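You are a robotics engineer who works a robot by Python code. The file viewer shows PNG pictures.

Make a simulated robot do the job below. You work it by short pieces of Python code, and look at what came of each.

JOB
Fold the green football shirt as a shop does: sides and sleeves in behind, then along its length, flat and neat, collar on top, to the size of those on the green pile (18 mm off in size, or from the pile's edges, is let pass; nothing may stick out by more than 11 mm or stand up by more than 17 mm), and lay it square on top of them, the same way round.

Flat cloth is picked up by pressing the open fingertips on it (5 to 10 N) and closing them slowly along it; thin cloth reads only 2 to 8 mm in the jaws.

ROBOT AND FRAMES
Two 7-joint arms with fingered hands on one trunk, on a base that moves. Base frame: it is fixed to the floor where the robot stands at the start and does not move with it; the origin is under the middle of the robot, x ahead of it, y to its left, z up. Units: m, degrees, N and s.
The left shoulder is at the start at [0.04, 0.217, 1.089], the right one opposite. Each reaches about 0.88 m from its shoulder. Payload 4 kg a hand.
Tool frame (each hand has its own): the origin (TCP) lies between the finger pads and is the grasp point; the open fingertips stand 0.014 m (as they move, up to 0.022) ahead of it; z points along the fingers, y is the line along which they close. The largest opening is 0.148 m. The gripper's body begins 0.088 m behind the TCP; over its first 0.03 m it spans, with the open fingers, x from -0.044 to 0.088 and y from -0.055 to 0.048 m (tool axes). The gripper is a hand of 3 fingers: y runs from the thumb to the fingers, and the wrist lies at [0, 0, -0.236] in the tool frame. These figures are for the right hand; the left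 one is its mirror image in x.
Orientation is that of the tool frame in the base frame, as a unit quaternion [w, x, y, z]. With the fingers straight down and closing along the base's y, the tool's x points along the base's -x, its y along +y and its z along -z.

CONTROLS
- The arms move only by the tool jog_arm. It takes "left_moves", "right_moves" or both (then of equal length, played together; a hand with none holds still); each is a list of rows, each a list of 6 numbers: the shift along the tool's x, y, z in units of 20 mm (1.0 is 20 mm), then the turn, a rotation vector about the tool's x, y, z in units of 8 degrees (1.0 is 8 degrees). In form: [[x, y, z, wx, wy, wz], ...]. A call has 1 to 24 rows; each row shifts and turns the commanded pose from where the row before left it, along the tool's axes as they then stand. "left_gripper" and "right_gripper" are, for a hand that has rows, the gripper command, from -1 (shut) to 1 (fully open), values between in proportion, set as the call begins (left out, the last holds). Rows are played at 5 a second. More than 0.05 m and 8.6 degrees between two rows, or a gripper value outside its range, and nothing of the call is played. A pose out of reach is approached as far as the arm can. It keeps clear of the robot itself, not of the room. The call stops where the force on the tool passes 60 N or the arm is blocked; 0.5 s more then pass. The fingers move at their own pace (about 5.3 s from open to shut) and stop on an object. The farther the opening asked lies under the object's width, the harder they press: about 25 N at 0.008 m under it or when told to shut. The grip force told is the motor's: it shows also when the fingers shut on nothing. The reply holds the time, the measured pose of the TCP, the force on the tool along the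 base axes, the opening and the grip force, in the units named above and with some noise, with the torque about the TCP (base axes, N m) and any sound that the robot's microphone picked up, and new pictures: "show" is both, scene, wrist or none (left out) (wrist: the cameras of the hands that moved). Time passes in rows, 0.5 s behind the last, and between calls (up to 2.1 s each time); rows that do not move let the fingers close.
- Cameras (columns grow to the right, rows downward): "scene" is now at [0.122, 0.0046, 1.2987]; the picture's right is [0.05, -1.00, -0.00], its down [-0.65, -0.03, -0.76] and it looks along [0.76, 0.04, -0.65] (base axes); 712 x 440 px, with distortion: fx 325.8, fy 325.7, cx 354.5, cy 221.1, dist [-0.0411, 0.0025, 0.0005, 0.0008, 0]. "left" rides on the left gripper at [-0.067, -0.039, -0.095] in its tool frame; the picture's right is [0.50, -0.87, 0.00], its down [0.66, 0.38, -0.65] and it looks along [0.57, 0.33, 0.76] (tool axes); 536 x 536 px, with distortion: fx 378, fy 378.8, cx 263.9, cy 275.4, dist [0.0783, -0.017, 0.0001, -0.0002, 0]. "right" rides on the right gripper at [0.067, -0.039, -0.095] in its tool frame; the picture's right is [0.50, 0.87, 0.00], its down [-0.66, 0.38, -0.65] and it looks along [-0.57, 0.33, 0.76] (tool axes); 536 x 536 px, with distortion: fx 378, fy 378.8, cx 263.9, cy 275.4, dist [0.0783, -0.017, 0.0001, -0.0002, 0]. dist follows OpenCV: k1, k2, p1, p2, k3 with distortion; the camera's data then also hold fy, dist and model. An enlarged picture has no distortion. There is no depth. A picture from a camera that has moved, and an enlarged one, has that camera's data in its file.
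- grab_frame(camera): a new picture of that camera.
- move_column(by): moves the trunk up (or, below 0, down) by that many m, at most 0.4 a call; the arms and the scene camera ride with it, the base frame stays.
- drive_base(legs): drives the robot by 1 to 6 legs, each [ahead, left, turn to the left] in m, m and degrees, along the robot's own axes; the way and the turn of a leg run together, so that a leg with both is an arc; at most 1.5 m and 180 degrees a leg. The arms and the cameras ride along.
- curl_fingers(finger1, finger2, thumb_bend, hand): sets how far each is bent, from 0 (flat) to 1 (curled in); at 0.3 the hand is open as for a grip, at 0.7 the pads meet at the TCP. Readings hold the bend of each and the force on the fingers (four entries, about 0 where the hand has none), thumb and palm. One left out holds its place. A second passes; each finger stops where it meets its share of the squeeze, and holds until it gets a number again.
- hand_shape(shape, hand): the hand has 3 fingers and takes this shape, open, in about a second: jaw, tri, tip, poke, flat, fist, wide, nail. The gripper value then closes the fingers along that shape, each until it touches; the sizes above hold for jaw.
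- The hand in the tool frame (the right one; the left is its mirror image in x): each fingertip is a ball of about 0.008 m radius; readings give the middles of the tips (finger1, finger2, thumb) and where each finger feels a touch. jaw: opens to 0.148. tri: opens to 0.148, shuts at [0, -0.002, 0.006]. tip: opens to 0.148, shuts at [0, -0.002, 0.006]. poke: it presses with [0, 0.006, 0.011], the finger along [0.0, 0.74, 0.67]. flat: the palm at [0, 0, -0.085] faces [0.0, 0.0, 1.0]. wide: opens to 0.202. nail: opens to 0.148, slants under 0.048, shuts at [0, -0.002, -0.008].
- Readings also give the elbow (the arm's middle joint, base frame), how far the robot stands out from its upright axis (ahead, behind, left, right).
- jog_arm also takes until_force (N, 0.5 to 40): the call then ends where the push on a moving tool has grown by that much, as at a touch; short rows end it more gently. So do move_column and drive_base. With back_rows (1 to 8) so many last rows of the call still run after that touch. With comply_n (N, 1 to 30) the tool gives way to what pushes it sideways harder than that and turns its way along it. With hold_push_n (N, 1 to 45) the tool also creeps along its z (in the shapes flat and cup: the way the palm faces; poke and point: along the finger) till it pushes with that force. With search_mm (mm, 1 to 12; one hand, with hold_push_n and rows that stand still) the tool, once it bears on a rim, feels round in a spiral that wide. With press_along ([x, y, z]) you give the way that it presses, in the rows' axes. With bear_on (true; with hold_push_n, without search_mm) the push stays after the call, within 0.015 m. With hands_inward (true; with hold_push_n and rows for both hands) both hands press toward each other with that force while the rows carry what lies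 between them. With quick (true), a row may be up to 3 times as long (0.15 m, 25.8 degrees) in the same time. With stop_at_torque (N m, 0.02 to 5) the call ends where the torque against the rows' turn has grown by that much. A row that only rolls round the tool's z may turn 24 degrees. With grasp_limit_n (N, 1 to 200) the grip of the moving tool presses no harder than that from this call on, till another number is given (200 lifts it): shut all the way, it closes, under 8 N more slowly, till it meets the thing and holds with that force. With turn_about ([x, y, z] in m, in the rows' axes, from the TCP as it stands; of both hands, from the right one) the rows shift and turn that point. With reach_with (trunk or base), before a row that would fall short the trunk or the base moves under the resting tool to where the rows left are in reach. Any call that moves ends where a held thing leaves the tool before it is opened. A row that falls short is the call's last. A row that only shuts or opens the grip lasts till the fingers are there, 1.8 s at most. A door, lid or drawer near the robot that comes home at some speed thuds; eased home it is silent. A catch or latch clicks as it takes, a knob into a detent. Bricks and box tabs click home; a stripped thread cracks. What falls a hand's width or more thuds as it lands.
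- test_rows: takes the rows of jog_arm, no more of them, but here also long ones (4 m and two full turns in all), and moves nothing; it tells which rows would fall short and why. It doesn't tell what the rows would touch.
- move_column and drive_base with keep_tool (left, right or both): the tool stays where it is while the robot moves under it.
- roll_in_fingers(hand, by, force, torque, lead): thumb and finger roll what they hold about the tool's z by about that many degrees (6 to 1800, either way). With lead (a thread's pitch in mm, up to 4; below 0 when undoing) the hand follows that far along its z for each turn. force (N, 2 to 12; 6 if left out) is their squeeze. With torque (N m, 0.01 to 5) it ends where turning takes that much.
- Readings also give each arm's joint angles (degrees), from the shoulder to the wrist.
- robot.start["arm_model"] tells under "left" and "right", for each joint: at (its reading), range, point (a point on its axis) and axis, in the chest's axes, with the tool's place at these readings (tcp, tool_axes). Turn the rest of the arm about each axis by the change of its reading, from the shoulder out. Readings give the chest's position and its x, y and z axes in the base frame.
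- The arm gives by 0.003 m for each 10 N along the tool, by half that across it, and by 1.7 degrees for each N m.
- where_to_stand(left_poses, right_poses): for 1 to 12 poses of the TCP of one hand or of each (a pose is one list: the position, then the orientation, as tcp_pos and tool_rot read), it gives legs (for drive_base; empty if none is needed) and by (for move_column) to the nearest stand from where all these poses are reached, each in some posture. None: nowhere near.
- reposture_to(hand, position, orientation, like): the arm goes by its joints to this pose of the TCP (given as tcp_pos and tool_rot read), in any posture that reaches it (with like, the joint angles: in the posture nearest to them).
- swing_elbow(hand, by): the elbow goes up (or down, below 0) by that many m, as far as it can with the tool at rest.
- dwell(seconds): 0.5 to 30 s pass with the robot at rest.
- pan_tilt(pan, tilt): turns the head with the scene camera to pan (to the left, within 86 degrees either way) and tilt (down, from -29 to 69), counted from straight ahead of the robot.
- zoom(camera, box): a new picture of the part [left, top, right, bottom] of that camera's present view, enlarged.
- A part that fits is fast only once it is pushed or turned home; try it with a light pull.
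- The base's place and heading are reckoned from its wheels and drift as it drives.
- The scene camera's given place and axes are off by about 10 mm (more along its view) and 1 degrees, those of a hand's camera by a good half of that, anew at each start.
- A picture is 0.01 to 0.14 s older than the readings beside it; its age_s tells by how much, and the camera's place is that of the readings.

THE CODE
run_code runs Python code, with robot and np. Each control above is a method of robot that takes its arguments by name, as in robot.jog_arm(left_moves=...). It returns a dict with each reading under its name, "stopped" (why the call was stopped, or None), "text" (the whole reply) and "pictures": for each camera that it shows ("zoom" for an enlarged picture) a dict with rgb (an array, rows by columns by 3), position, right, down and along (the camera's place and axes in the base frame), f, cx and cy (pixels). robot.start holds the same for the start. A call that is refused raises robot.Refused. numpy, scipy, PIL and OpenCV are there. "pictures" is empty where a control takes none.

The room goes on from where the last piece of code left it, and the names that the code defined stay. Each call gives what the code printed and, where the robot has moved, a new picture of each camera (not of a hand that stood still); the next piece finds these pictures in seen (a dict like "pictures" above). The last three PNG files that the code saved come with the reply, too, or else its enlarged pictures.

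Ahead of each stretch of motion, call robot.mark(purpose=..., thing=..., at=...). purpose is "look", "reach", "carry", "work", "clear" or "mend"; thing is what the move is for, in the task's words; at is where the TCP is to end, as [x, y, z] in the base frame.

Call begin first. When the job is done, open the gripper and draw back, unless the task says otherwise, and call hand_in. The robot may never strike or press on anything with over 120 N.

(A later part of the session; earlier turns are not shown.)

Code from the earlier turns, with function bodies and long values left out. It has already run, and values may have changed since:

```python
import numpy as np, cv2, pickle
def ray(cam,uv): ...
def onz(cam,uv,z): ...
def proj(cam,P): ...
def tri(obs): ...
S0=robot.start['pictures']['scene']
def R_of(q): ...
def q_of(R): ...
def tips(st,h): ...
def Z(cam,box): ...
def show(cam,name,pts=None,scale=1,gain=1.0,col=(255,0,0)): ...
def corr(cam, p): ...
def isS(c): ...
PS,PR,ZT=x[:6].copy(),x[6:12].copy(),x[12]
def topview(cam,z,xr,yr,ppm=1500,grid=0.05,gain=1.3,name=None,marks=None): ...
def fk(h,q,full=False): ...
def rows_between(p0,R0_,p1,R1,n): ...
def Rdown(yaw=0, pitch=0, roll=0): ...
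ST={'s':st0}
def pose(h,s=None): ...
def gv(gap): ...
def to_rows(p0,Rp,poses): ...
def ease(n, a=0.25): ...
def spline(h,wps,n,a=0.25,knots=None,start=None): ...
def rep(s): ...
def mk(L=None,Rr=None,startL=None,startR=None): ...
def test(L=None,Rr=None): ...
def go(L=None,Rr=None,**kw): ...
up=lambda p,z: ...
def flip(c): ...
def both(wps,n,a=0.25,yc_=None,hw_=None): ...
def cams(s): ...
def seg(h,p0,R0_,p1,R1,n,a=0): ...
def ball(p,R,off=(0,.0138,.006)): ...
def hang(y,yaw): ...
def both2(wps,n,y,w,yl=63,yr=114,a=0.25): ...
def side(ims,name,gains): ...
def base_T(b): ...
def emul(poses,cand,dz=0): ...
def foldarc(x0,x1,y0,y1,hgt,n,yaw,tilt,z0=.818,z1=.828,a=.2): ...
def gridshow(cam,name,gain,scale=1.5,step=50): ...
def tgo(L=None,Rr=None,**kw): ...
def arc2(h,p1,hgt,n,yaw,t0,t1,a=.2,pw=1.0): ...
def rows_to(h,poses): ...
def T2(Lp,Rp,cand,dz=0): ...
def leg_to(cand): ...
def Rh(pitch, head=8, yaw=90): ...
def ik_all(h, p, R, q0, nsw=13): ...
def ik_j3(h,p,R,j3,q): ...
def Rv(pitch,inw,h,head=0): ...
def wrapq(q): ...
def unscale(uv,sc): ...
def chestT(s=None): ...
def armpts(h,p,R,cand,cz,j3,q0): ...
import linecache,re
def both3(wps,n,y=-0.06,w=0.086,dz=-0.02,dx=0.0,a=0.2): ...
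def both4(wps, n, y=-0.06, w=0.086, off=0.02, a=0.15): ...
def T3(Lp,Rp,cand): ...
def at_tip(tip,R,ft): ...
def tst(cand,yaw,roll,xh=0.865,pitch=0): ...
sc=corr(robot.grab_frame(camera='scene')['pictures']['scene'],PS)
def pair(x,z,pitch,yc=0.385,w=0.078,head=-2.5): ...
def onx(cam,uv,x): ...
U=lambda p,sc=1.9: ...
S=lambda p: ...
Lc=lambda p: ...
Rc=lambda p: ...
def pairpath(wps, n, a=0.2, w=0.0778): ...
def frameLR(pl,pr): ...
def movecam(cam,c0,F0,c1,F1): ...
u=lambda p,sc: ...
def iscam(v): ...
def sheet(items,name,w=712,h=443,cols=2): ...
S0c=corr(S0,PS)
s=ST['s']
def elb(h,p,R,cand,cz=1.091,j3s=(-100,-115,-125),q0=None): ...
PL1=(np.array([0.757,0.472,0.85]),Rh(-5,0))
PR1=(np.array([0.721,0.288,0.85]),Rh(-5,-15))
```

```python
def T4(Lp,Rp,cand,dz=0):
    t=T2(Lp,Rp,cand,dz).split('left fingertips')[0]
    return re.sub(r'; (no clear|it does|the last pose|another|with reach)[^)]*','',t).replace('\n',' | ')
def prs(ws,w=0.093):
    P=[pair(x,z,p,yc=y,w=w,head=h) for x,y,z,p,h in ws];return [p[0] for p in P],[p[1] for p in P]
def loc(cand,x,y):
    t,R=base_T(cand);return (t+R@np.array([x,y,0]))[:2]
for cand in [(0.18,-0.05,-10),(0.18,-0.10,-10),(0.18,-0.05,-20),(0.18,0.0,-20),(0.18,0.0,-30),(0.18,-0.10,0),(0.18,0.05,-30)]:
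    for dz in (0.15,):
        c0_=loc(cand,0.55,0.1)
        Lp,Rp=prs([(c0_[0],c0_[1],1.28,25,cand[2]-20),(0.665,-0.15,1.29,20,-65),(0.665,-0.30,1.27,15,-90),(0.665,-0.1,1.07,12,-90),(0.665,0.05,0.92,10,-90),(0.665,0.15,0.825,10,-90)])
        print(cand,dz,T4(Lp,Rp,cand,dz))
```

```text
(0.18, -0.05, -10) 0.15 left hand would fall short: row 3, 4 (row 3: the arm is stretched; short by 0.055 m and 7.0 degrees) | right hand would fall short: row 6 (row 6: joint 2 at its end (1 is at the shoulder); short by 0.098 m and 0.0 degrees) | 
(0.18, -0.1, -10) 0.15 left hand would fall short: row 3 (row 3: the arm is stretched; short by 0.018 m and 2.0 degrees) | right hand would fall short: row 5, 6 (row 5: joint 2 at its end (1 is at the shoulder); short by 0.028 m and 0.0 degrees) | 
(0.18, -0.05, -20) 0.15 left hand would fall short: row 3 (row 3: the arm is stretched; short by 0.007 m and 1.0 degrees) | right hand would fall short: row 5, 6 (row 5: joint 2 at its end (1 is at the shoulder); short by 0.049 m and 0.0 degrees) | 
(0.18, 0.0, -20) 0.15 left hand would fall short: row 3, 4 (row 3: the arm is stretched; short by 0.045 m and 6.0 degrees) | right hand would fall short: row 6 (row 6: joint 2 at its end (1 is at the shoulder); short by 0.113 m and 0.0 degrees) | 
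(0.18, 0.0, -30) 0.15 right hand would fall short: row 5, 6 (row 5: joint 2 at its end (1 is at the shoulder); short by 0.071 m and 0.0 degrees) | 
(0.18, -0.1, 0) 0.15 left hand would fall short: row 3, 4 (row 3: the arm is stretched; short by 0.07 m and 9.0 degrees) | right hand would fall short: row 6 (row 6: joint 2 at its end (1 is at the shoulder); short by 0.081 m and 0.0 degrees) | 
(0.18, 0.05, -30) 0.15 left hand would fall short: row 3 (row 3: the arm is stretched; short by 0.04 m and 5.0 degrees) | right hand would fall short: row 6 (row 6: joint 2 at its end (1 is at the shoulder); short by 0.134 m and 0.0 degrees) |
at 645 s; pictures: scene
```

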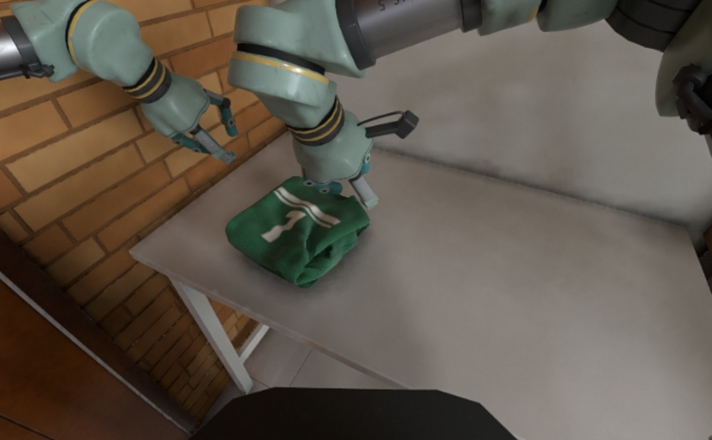

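```python
def via(cand,dz=0):
    c0_=loc(cand,0.52,0.05);return (c0_[0],c0_[1],1.05+dz,15,cand[2]-30)
print('end of lay / open-end pinch')
for cand in [(0.18,0.03,0),(0.18,0.08,0),(0.18,0.12,0),(0.18,0.05,10),(0.18,0.15,-10)]:
    Lp,Rp=prs([via(cand),(0.665,-0.08,1.05,12,-90),(0.665,0.05,0.92,10,-90),(0.665,0.15,0.825,10,-90)])
    print(cand,T4(Lp,Rp,cand,0.05))
    Lp,Rp=prs([via(cand),(0.665,-0.08,1.0,12,-90),(0.665,0.14,0.85,25,-90),(0.665,0.14,0.82,16,-90)],w=0.078)
    print('   ',T4(Lp,Rp,cand,0))
print('hem pinch')
for cand in [(0.18,-0.08,0),(0.18,-0.12,0),(0.18,-0.16,0),(0.18,-0.08,-10),(0.18,-0.12,-10)]:
    Lp,Rp=prs([via(cand),(0.665,-0.28,0.88,-8,-90),(0.665,-0.28,0.815,-8,-90),(0.665,-0.2,0.93,0,-90),(0.665,-0.08,0.96,10,-90)],w=0.078)
    print(cand,T4(Lp,Rp,cand,0))
print('side folds')
for cand in [(0.185,-0.10,0)]:
    for xs,p_ in [(0.50,12),(0.84,0),(0.85,-5)]:
        Lp=[(np.array([0.62,0.05,0.95]),Rh(10,0)),(np.array([xs,0.03,0.815]),Rh(p_,0))];Rp=[(np.array([0.62,-0.28,0.95]),Rh(10,0)),(np.array([xs,-0.28,0.815]),Rh(p_,0))]
        print(cand,xs,T4(Lp,Rp,cand,0))
```

```text
end of lay / open-end pinch
(0.18, 0.03, 0) every row is in reach | 
    every row is in reach | 
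(0.18, 0.08, 0) every row is in reach | 
    every row is in reach | 
(0.18, 0.12, 0) left hand would fall short: row 2 (row 2: joint 2 at its end (1 is at the shoulder); short by 0.025 m and 4.0 degrees) | 
    left hand would fall short: row 2 (row 2: joint 2 at its end (1 is at the shoulder); short by 0.012 m and 2.0 degrees) | 
(0.18, 0.05, 10) left hand would fall short: row 2 (row 2: joint 2 at its end (1 is at the shoulder); short by 0.031 m and 6.0 degrees) | 
    left hand would fall short: row 2 (row 2: joint 2 at its end (1 is at the shoulder); short by 0.018 m and 4.0 degrees) | 
(0.18, 0.15, -10) every row is in reach | 
    every row is in reach | 
hem pinch
(0.18, -0.08, 0) left hand would fall short: row 2, 3, 4 (row 2: joint 2 at its end (1 is at the shoulder); short by 0.072 m and 13.0 degrees) | 
(0.18, -0.12, 0) left hand would fall short: row 2, 3 (row 2: joint 2 at its end (1 is at the shoulder); short by 0.037 m and 7.0 degrees) | 
(0.18, -0.16, 0) every row is in reach | 
(0.18, -0.08, -10) left hand would fall short: row 2, 3 (row 2: joint 2 at its end (1 is at the shoulder); short by 0.013 m and 3.0 degrees) | 
(0.18, -0.12, -10) every row is in reach | 
side folds
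(0.185, -0.1, 0) 0.5 left hand would fall short: row 2 (row 2: joint 4 at its end (1 is at the shoulder); short by 0.045 m and 1.0 degrees) | right hand would fall short: row 2 (row 2: joint 4 at its end (1 is at the shoulder); short by 0.061 m and 0.0 degrees) | 
(0.185, -0.1, 0) 0.84 every row is in reach | 
(0.185, -0.1, 0) 0.85 left hand would fall short: row 2 (row 2: the arm is stretched; short by 0.005 m and 0.0 degrees) |
at 645 s; pictures: scene
```

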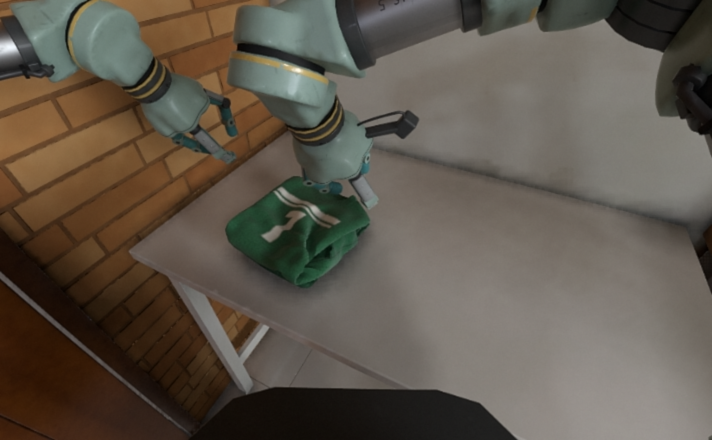

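```python
show(S0c,'a.png',gain=1.8,scale=2)
scc=corr(sc,PS);show(scc,'b.png',gain=1.8,scale=2)
print(robot.start['text'][:1500] if 'text' in robot.start else robot.start.keys())
```

```text
t: 0.0
left_tcp_pos: [0.4257, 0.1542, 1.0704]
left_tool_rot: [-0.001, -0.001, 1.0, 0.0]
left_wrist_force: [0.0, 0.0, 0.0]
left_torque: [0.0, 0.0, 0.0]
left_finger_gap: 0.148
left_gripper_force: 0.0
left_shape: jaw
left_bend: [0.3, 0.3, 0.3]
left_finger forces: [0.0, 0.0, 0.0, 0.1, 0.0, 0.0]
left_fingertips: [[-0.0708, 0.0416, 0.0054], [0.0708, 0.0394, 0.0056], [0.0007, -0.0828, 0.0056]]
left_joint angles: [118.5, 35.5, -87.8, 105.2, -107.3, 126.7, -61.8]
left_elbow: [0.316, 0.404, 1.24]
right_tcp_pos: [0.4218, -0.1618, 1.0579]
right_tool_rot: [0.001, -0.002, 1.0, -0.002]
right_wrist_force: [0.0, 0.0, 0.0]
right_torque: [0.0, 0.0, 0.0]
right_finger_gap: 0.148
right_gripper_force: 0.0
right_shape: jaw
right_bend: [0.3, 0.3, 0.3]
right_finger forces: [0.0, 0.1, 0.0, 0.0, 0.1, 0.1]
right_fingertips: [[0.0716, 0.0409, 0.0054], [-0.0713, 0.041, 0.0057], [-0.0002, -0.0818, 0.0064]]
right_joint angles: [110.5, 36.5, -78.2, 107.9, -117.6, 136.3, 115.2]
right_elbow: [0.329, -0.41, 1.204]
trunk travel left (down, up): [-0.259, 0.247]
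robot x, y, heading: [0.0015, -0.0008, 0.1]
stands out: [0.52, 0.28, 0.47, 0.48]
chest position: [0.0048, -0.0001, 1.0881]
chest axes: [[1.0, 0.0, -0.0044], [0.0, 1.0, 0.0], [0.0044, 0.0, 1.0]]
head pan, tilt: [2.7, 40.1]
at 645 s; pictures: a.png, b.png
```

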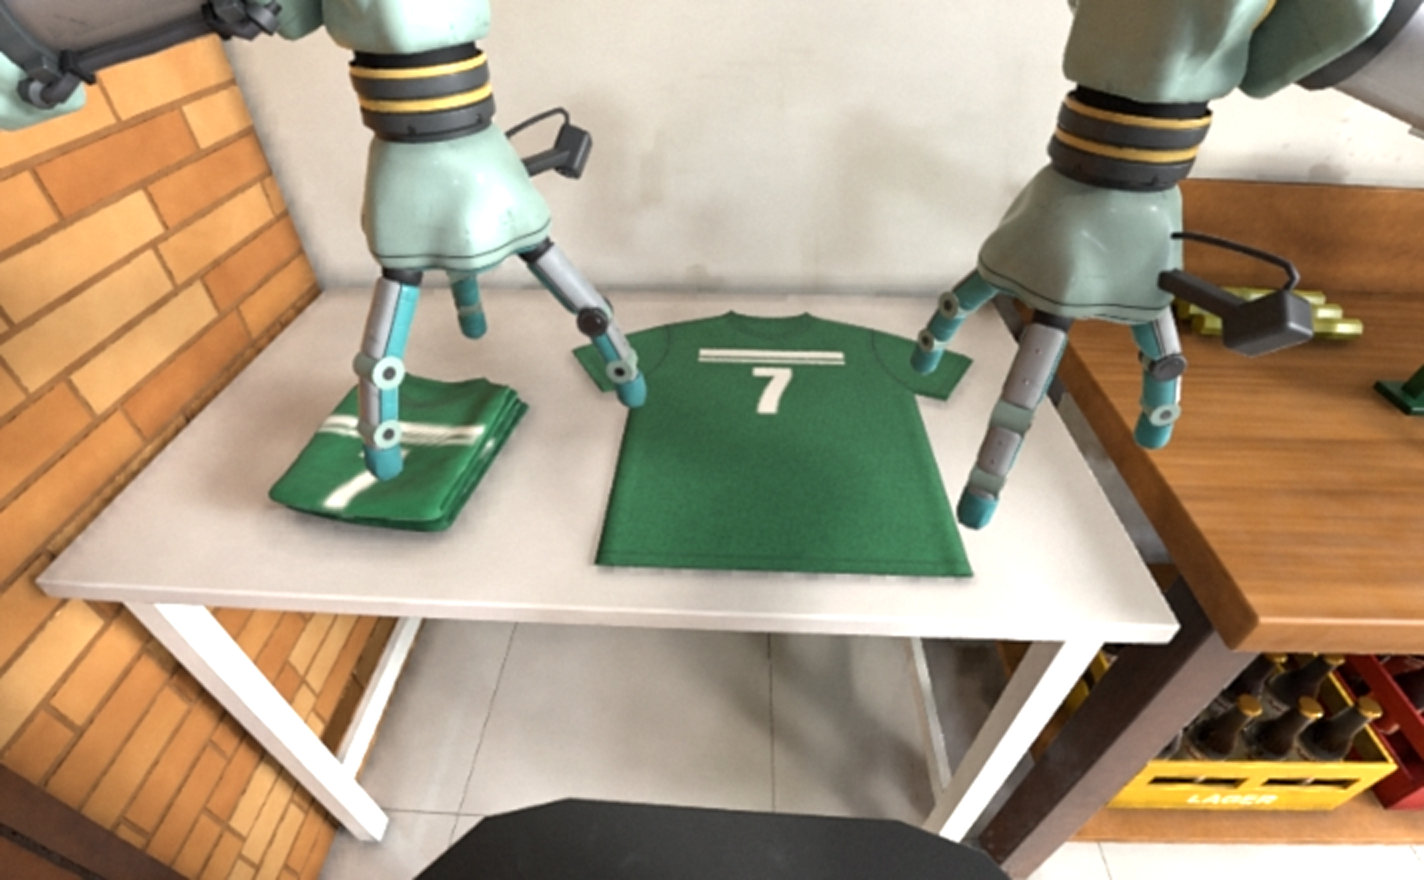

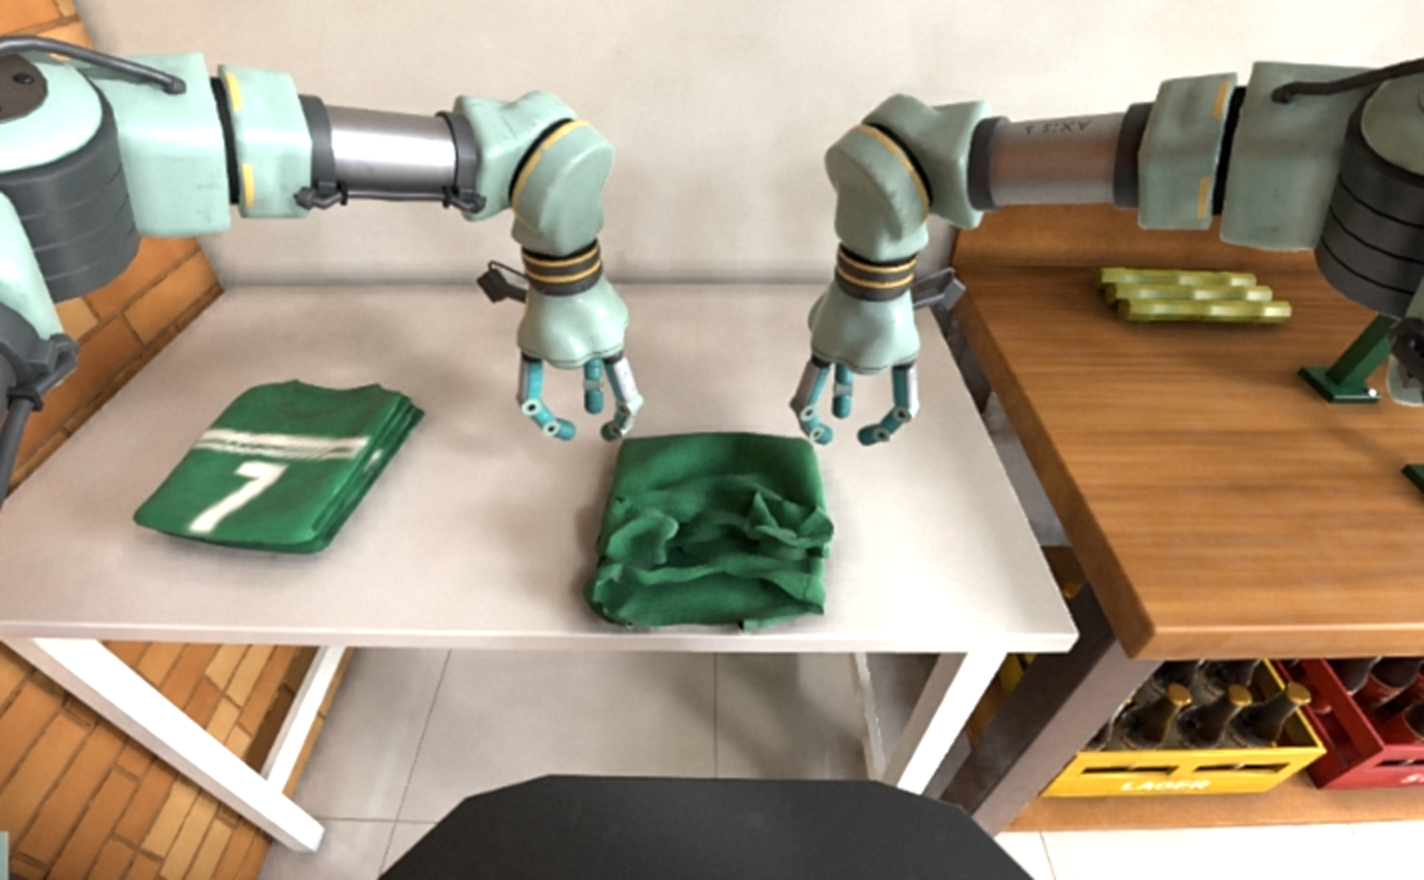

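```python
robot.mark(purpose='mend',thing='green shirt: take it by the shoulders off the pile to refold its loosened sides',at=[0.757,0.472,0.85])
s=rep(robot.drive_base(legs=[leg_to((0.18,0.085,14))]))
Lp=spline('left',[(np.array([0.742,0.476,0.95]),Rh(8,0)),(np.array([0.755,0.472,0.895]),Rh(-2,0))],9)
Rp=spline('right',[(np.array([0.70,0.265,0.95]),Rh(8,-14)),(np.array([0.719,0.286,0.895]),Rh(-2,-18))],9)
s=tgo(Lp,Rp,show='both')
C=cams(s['pictures'])
zs=corr(Z('scene',[200,130,400,320]),PS)
show(zs,'a.png',gain=2.8,scale=1.5)
tl=tips(s,'left');tr=tips(s,'right')
show(C['right'],'b.png',gain=2.2,scale=2,pts=[up(t,0.845) for t in tr])
show(C['left'],'c.png',gain=5,scale=2,pts=[up(t,0.85) for t in tl])
print(tl,tr)
```

```text
t 646.1 stopped None base [0.1784, 0.0831, 14.0] chest z 1.0912
left [0.7141, 0.4695, 1.0178] z [ 0.51 -0.13 -0.85] y [-0.82  0.21 -0.53] F [0.7, -2.6, -1.7] gap 0.0405 gf 0.1 ff [0.1, 0.0, 0.1, 0.1, 0.0, 0.0] q [121.7, 47.7, -114.4, 95.6, -97.6, 67.5, -0.6] elb [0.331, 0.604, 1.221]
right [0.6611, 0.2146, 1.0177] z [ 0.51 -0.13 -0.85] y [-0.83  0.2  -0.52] F [2.6, 0.5, 2.5] gap 0.04 gf 0.0 ff [0.0, 0.1, 0.0, 0.0, 0.0, 0.0] q [127.5, 1.4, -110.1, 100.6, -113.7, 100.0, 89.7] elb [0.555, -0.025, 1.307]
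t 648.6 stopped None base [0.1783, 0.0831, 14.0] chest z 1.0912
left [0.7544, 0.471, 0.8965] z [-0.03  0.   -1.  ] y [-1.   -0.    0.03] F [0.6, -0.8, 1.1] gap 0.0405 gf 0.0 ff [0.1, 0.0, 0.0, 0.0, 0.0, 0.0] q [105.7, 18.3, -125.1, 47.3, -88.1, 97.5, -22.5] elb [0.479, 0.477, 1.171]
right [0.7183, 0.2852, 0.8957] z [-0.03  0.01 -1.  ] y [-0.95  0.31  0.03] F [0.2, 0.1, 0.5] gap 0.04 gf 0.1 ff [0.1, 0.0, 0.1, 0.1, 0.0, 0.0] q [102.7, -4.9, -108.1, 55.1, -96.8, 98.2, 58.3] elb [0.601, 0.028, 1.162]
[[0.7411 0.4946 0.8909]
 [0.7403 0.4457 0.8907]
 [0.782  0.4711 0.8894]] [[0.697  0.2668 0.8903]
 [0.7123 0.313  0.8902]
 [0.7451 0.2758 0.8887]]
at 649 s; pictures: scene, right, left, a.png, b.png, c.png
```

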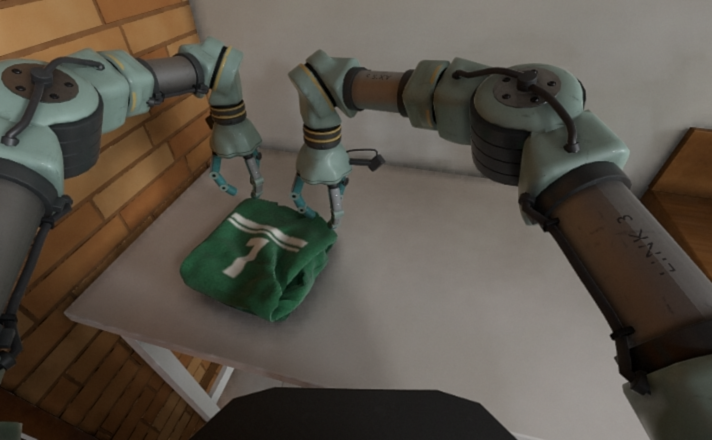

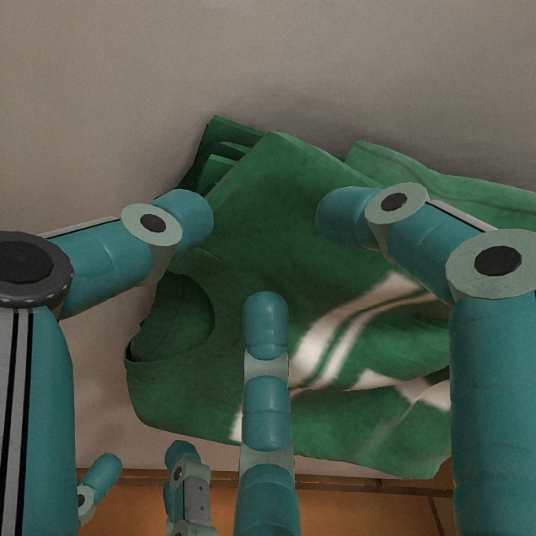

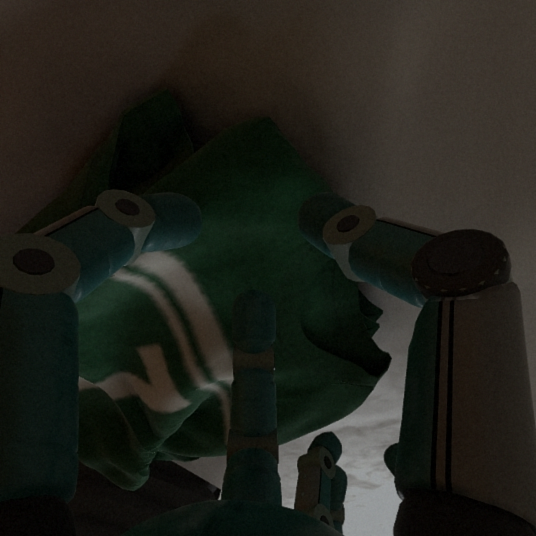

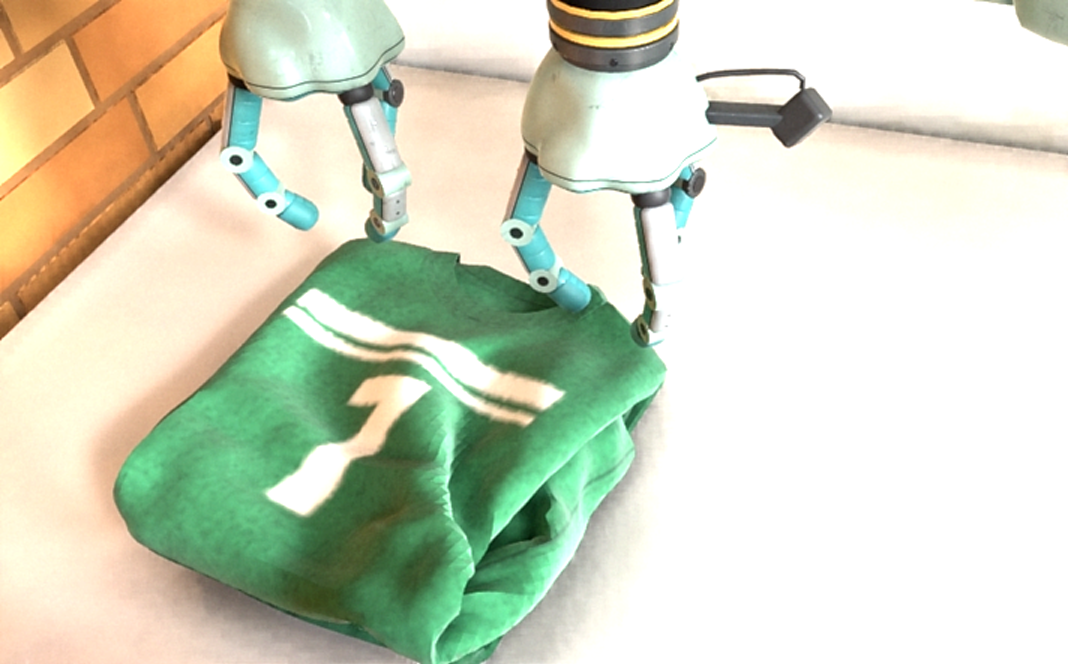

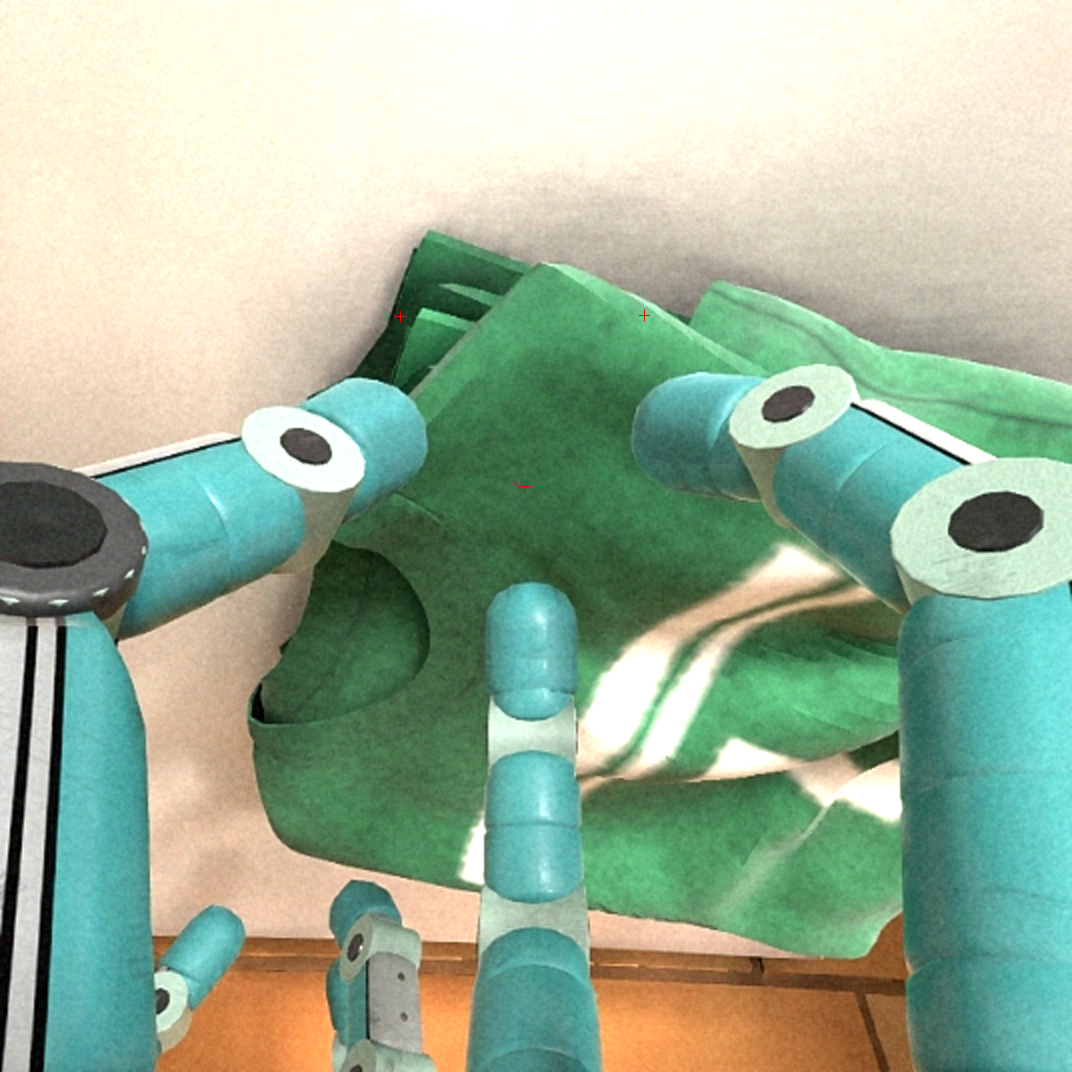

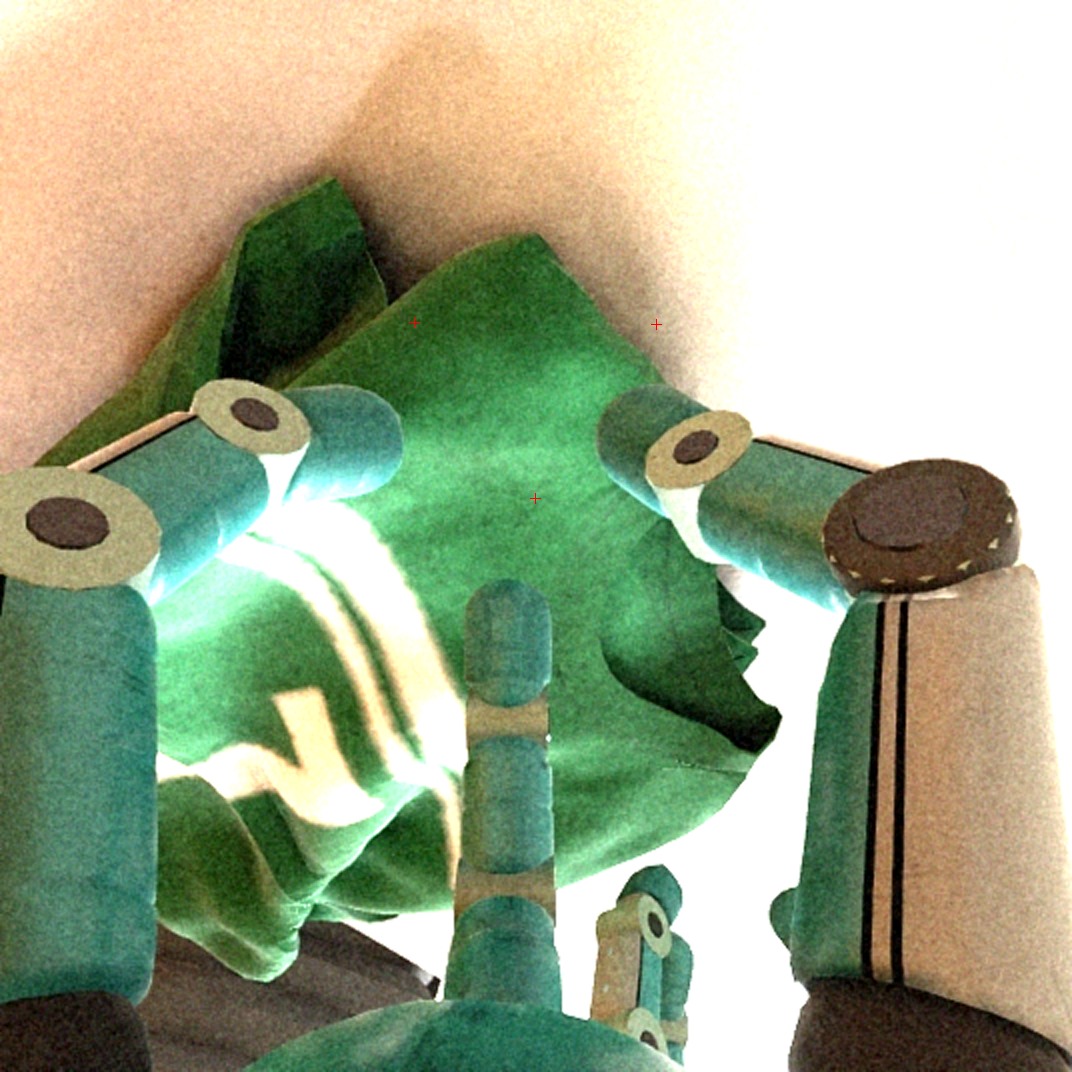

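```python
Lp=spline('left',[(np.array([0.754,0.470,0.872]),Rh(-3,0))],3,a=0)
Rp=spline('right',[(np.array([0.723,0.292,0.872]),Rh(-3,-18))],3,a=0)
s=tgo(Lp,Rp)
pl,Rl=pose('left');pr,Rr_=pose('right')
Lp=[(pl-[0,0,0.004*k],Rl) for k in range(1,9)];Rp=[(pr-[0,0,0.004*k],Rr_) for k in range(1,9)]
s=tgo(Lp,Rp,until_force=4.5)
print(tips(s,'left'),tips(s,'right'))
```

```text
t 650.3 stopped None base [0.1783, 0.0831, 14.0] chest z 1.0912
left [0.7537, 0.4702, 0.8714] z [-0.05 -0.   -1.  ] y [-1.    0.    0.05] F [0.4, -1.1, 1.1] gap 0.0405 gf 0.1 ff [0.1, 0.0, 0.0, 0.0, 0.0, 0.0] q [103.0, 18.0, -124.8, 46.2, -88.0, 96.3, -22.4] elb [0.484, 0.475, 1.155]
right [0.7235, 0.2922, 0.8723] z [-0.05  0.02 -1.  ] y [-0.95  0.31  0.05] F [-0.6, -0.2, 0.9] gap 0.04 gf 0.0 ff [0.1, 0.0, 0.1, 0.0, 0.0, 0.0] q [99.7, -6.9, -108.7, 50.0, -96.6, 97.7, 55.7] elb [0.599, 0.04, 1.143]
t 652.1 stopped stopped in row 7 (left hand): the force on the tool changed by as much as was asked; the commanded pose now lies on the row's line, as far along as the tool got base [0.1783, 0.0831, 14.0] chest z 1.0912
left [0.7535, 0.4692, 0.8578] z [-0.05 -0.01 -1.  ] y [-1.    0.    0.05] F [0.5, -1.1, 4.2] gap 0.0397 gf 0.0 ff [0.1, 0.1, 0.1, 0.0, 0.1, 0.1] q [101.6, 18.0, -124.4, 46.1, -88.1, 94.9, -21.7] elb [0.485, 0.476, 1.147]
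right [0.7234, 0.2926, 0.8565] z [-0.05  0.02 -1.  ] y [-0.95  0.31  0.05] F [0.2, -0.5, 2.5] gap 0.0405 gf 0.1 ff [0.0, 0.0, 0.0, 0.0, 0.0, 0.0] q [98.0, -7.0, -108.9, 49.8, -97.0, 96.1, 56.4] elb [0.6, 0.041, 1.132]
[[0.7401 0.4928 0.8522]
 [0.7389 0.4464 0.8522]
 [0.7809 0.4693 0.8502]] [[0.702  0.2743 0.8514]
 [0.7166 0.3195 0.8517]
 [0.75   0.2832 0.8489]]
at 652 s; pictures: scene, right, left
```

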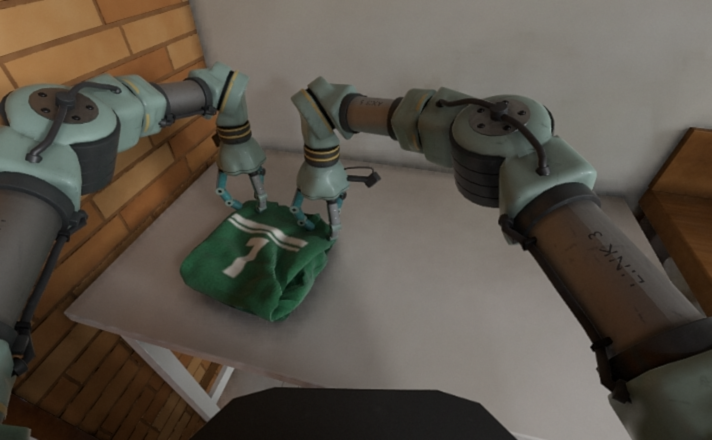

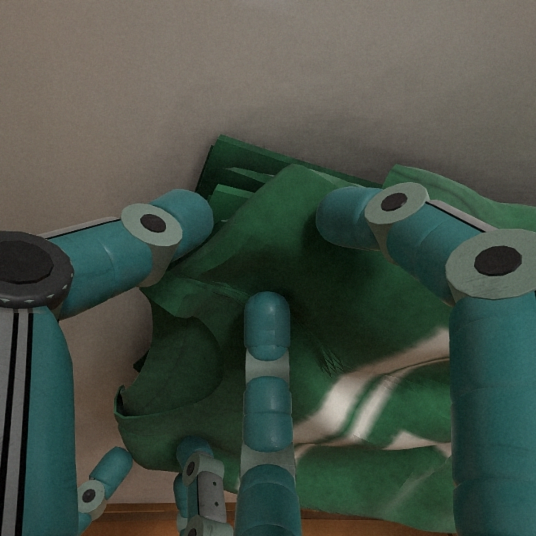

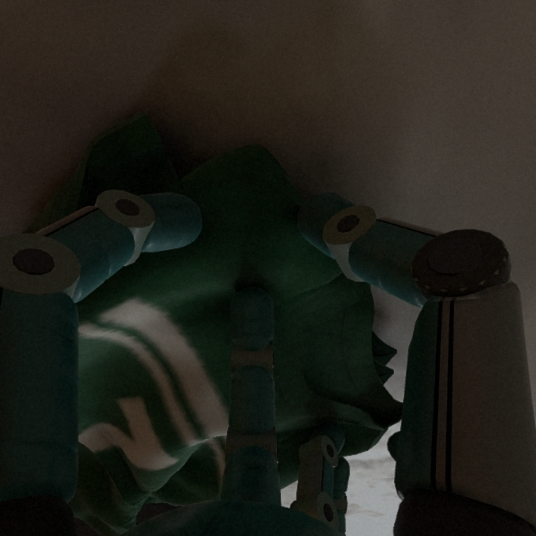

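```python
zr_=[[0,0,0,0,0,0]]
s=rep(robot.jog_arm(left_moves=zr_*9,right_moves=zr_*9,left_gripper=-1,right_gripper=-1,hold_push_n=5))
pl,Rl=pose('left');pr,Rr_=pose('right')
Lp=spline('left',[(pl+[-0.003,0,0.03],Rl),(np.array([0.738,0.470,0.93]),Rh(3,-2))],6)
Rp=spline('right',[(pr+[-0.001,0,0.03],Rr_),(np.array([0.720,0.292,0.93]),Rh(3,-10))],6)
s=tgo(Lp,Rp,show='both')
C=cams(s['pictures'])
zs=corr(Z('scene',[170,130,380,330]),PS)
show(zs,'a.png',gain=2.8,scale=1.5)
show(C['right'],'b.png',gain=2.2,scale=1.5)
show(C['left'],'c.png',gain=5,scale=1.5)
```

```text
t 656.6 stopped None base [0.1784, 0.0831, 14.0] chest z 1.0912
left [0.7537, 0.4695, 0.8567] z [-0.05  0.   -1.  ] y [-1.   -0.    0.05] F [1.5, -1.4, 4.8] gap 0.0054 gf 24.5 ff [0.0, 0.1, 0.1, 0.0, 0.1, 0.0] q [101.4, 17.7, -124.6, 45.7, -88.2, 94.9, -21.8] elb [0.486, 0.474, 1.146]
right [0.7234, 0.2902, 0.8557] z [-0.05  0.02 -1.  ] y [-0.95  0.31  0.05] F [-0.7, -2.9, 5.1] gap 0.0041 gf 24.8 ff [0.1, 0.1, 0.0, 0.1, 0.1, 0.0] q [98.0, -6.9, -109.1, 49.8, -97.1, 96.3, 56.3] elb [0.601, 0.041, 1.132]
t 658.4 stopped None base [0.1783, 0.0831, 14.0] chest z 1.0912
left [0.7375, 0.4707, 0.9273] z [ 0.05 -0.01 -1.  ] y [-1.    0.04 -0.05] F [0.6, -1.7, -0.1] gap 0.0051 gf 24.0 ff [0.0, 0.1, 0.0, 0.0, 0.0, 0.1] q [111.4, 25.5, -122.6, 62.0, -89.8, 92.2, -15.1] elb [0.447, 0.513, 1.201]
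right [0.7202, 0.2938, 0.9281] z [ 0.05 -0.01 -1.  ] y [-0.98  0.17 -0.05] F [0.5, 0.2, 0.1] gap 0.0041 gf 25.0 ff [0.0, 0.1, 0.0, 0.0, 0.0, 0.0] q [106.9, -7.0, -109.1, 55.1, -97.7, 99.4, 51.6] elb [0.59, 0.038, 1.187]
at 658 s; pictures: scene, right, left, a.png, b.png, c.png
```

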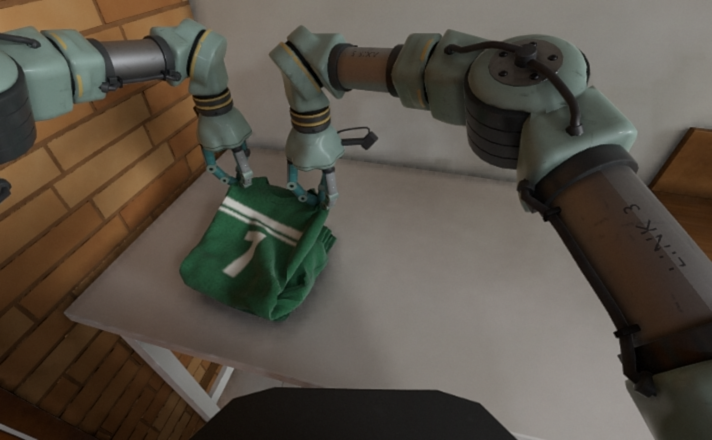

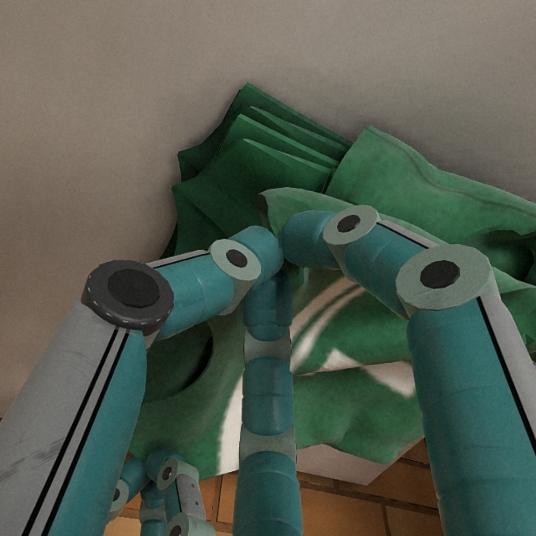

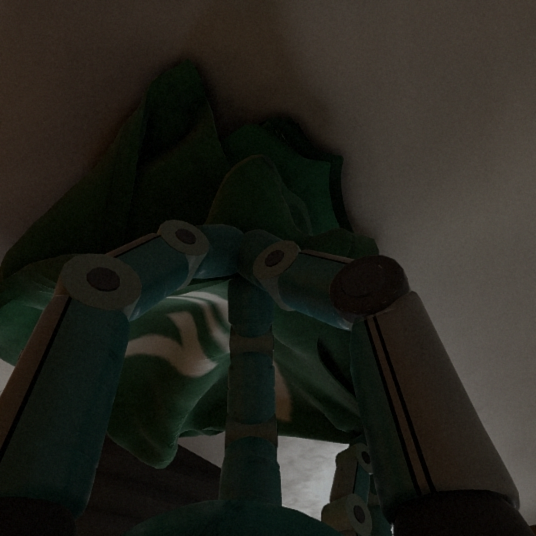

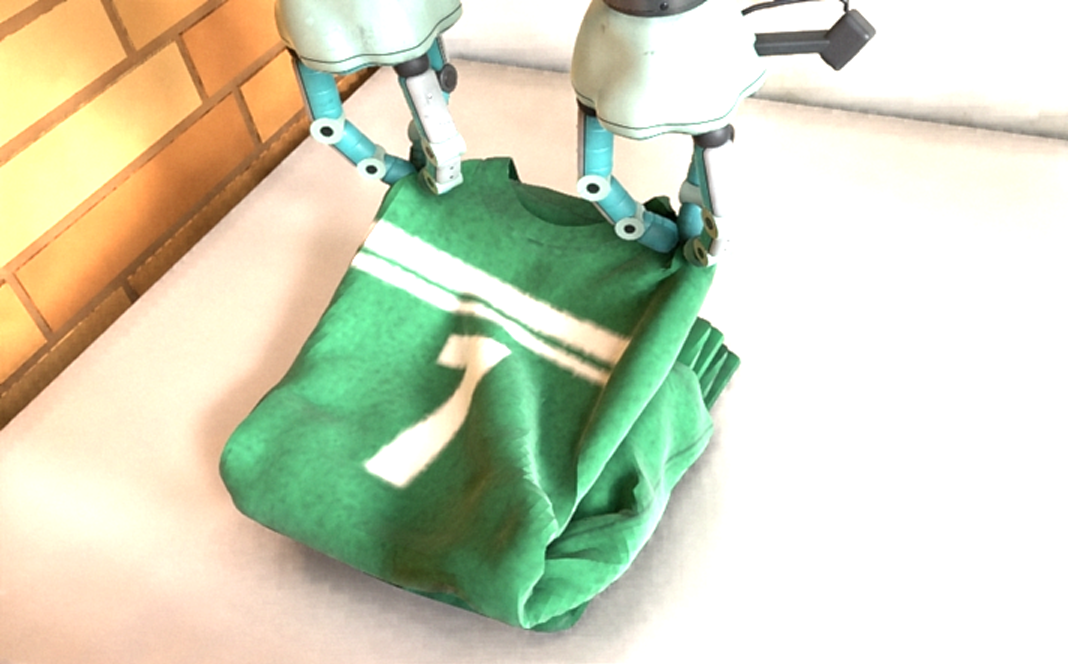

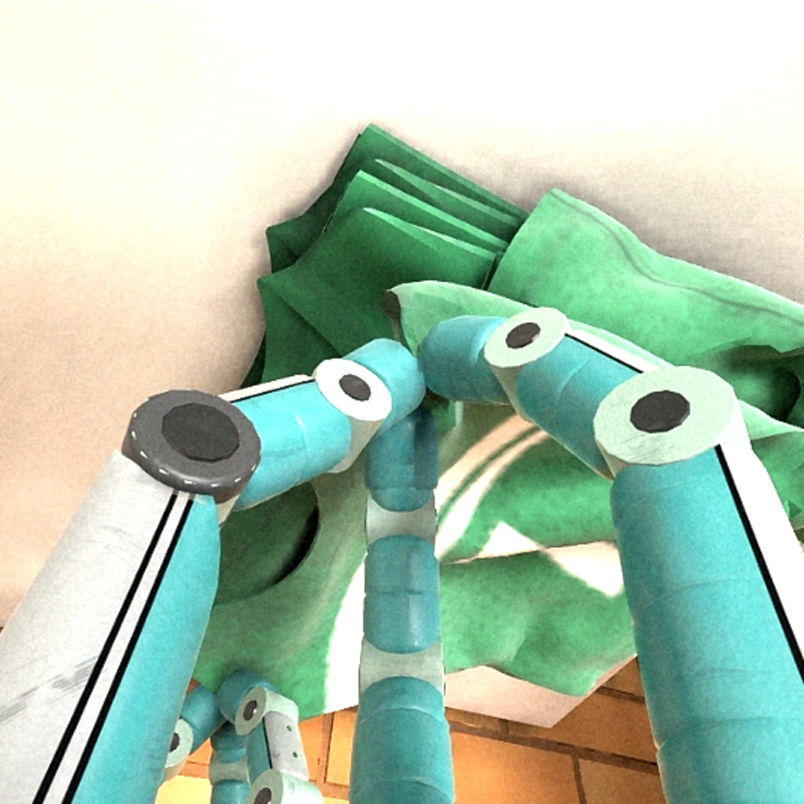

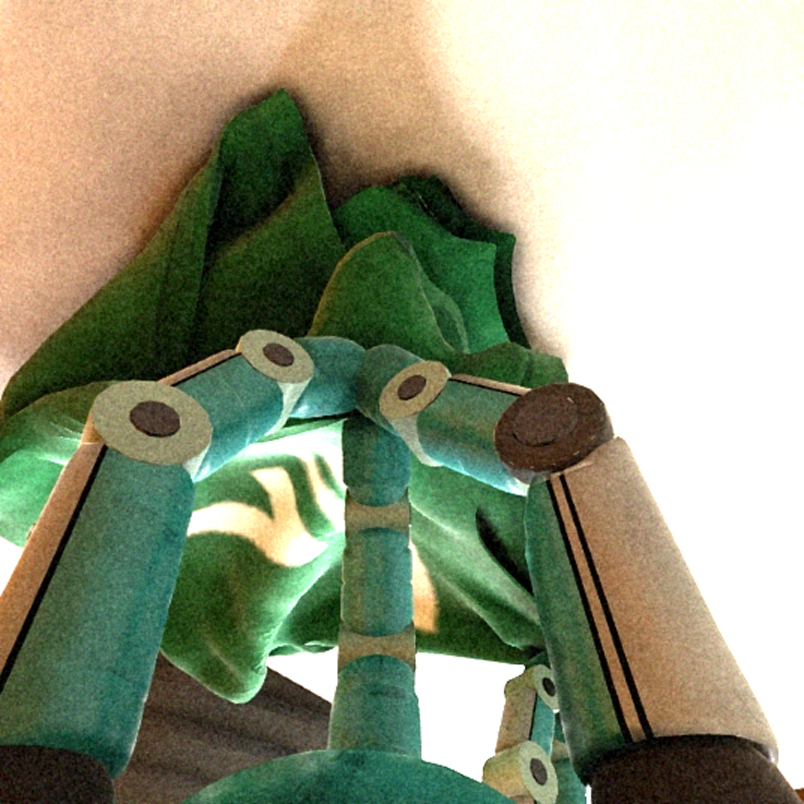

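```python
robot.mark(purpose='mend',thing='green shirt: carry it to the free table and lay it face down for refolding',at=[0.665,0.15,0.825])
s=rep(robot.move_column(by=0.16))
L,Rr=pairpath([(0.705,1.18,10,0.37,-8),(0.685,1.29,18,0.33,-15),(0.675,1.325,22,0.26,-25)],14,a=0.25,w=0.092)
for P_ in (L[4],L[8],L[-1]): print(elb('left',P_[0],P_[1],s['robot x, y, heading'],cz=s['chest position'][2],j3s=(-115,)))
s=tgo(L,Rr,show='both')
C=cams(s['pictures'])
show(C['scene'],'a.png',gain=2.4,scale=1.6)
```

```text
t 661.1 stopped None base [0.1783, 0.0831, 14.0] chest z 1.2518
left [0.7376, 0.4704, 1.0865] z [ 0.05 -0.01 -1.  ] y [-1.    0.04 -0.05] F [0.5, -1.6, -0.3] gap 0.0054 gf 25.4 ff [0.0, 0.1, 0.1, 0.0, 0.0, 0.0] q [111.4, 25.6, -122.6, 62.5, -89.7, 91.9, -14.7] elb [0.446, 0.513, 1.362]
right [0.7197, 0.294, 1.0874] z [ 0.05 -0.01 -1.  ] y [-0.98  0.17 -0.05] F [0.9, 0.6, 0.3] gap 0.0041 gf 25.4 ff [0.0, 0.0, 0.0, 0.0, 0.1, 0.0] q [106.9, -6.7, -109.0, 55.8, -97.8, 99.2, 52.3] elb [0.591, 0.037, 1.348]
[(-115, np.float64(0.0), [0.41, 0.53, 1.4], [118.0, 31.0, -115.0, 70.0, -96.0, 96.0, -18.0])]
[(-115, np.float64(0.0), [0.38, 0.52, 1.45], [129.0, 30.0, -115.0, 71.0, -90.0, 97.0, -21.0])]
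[(-115, np.float64(0.0), [0.38, 0.49, 1.48], [134.0, 24.0, -115.0, 72.0, -80.0, 92.0, -25.0])]
t 664.5 stopped None base [0.1783, 0.0831, 14.0] chest z 1.2518
left [0.7134, 0.3417, 1.3257] z [ 0.34 -0.16 -0.93] y [-0.84  0.39 -0.38] F [0.6, -2.7, -1.2] gap 0.0051 gf 24.8 ff [0.0, 0.0, 0.1, 0.0, 0.1, 0.0] q [132.2, 25.9, -108.8, 74.5, -86.0, 95.1, -21.6] elb [0.385, 0.497, 1.475]
right [0.6365, 0.1753, 1.325] z [ 0.34 -0.15 -0.93] y [-0.84  0.39 -0.37] F [2.6, 1.7, 1.2] gap 0.0041 gf 24.9 ff [0.1, 0.0, 0.0, 0.0, 0.0, 0.0] q [141.4, 5.6, -107.3, 84.5, -97.8, 116.1, 69.4] elb [0.502, -0.066, 1.533]
at 665 s; pictures: scene, right, left, a.png
```

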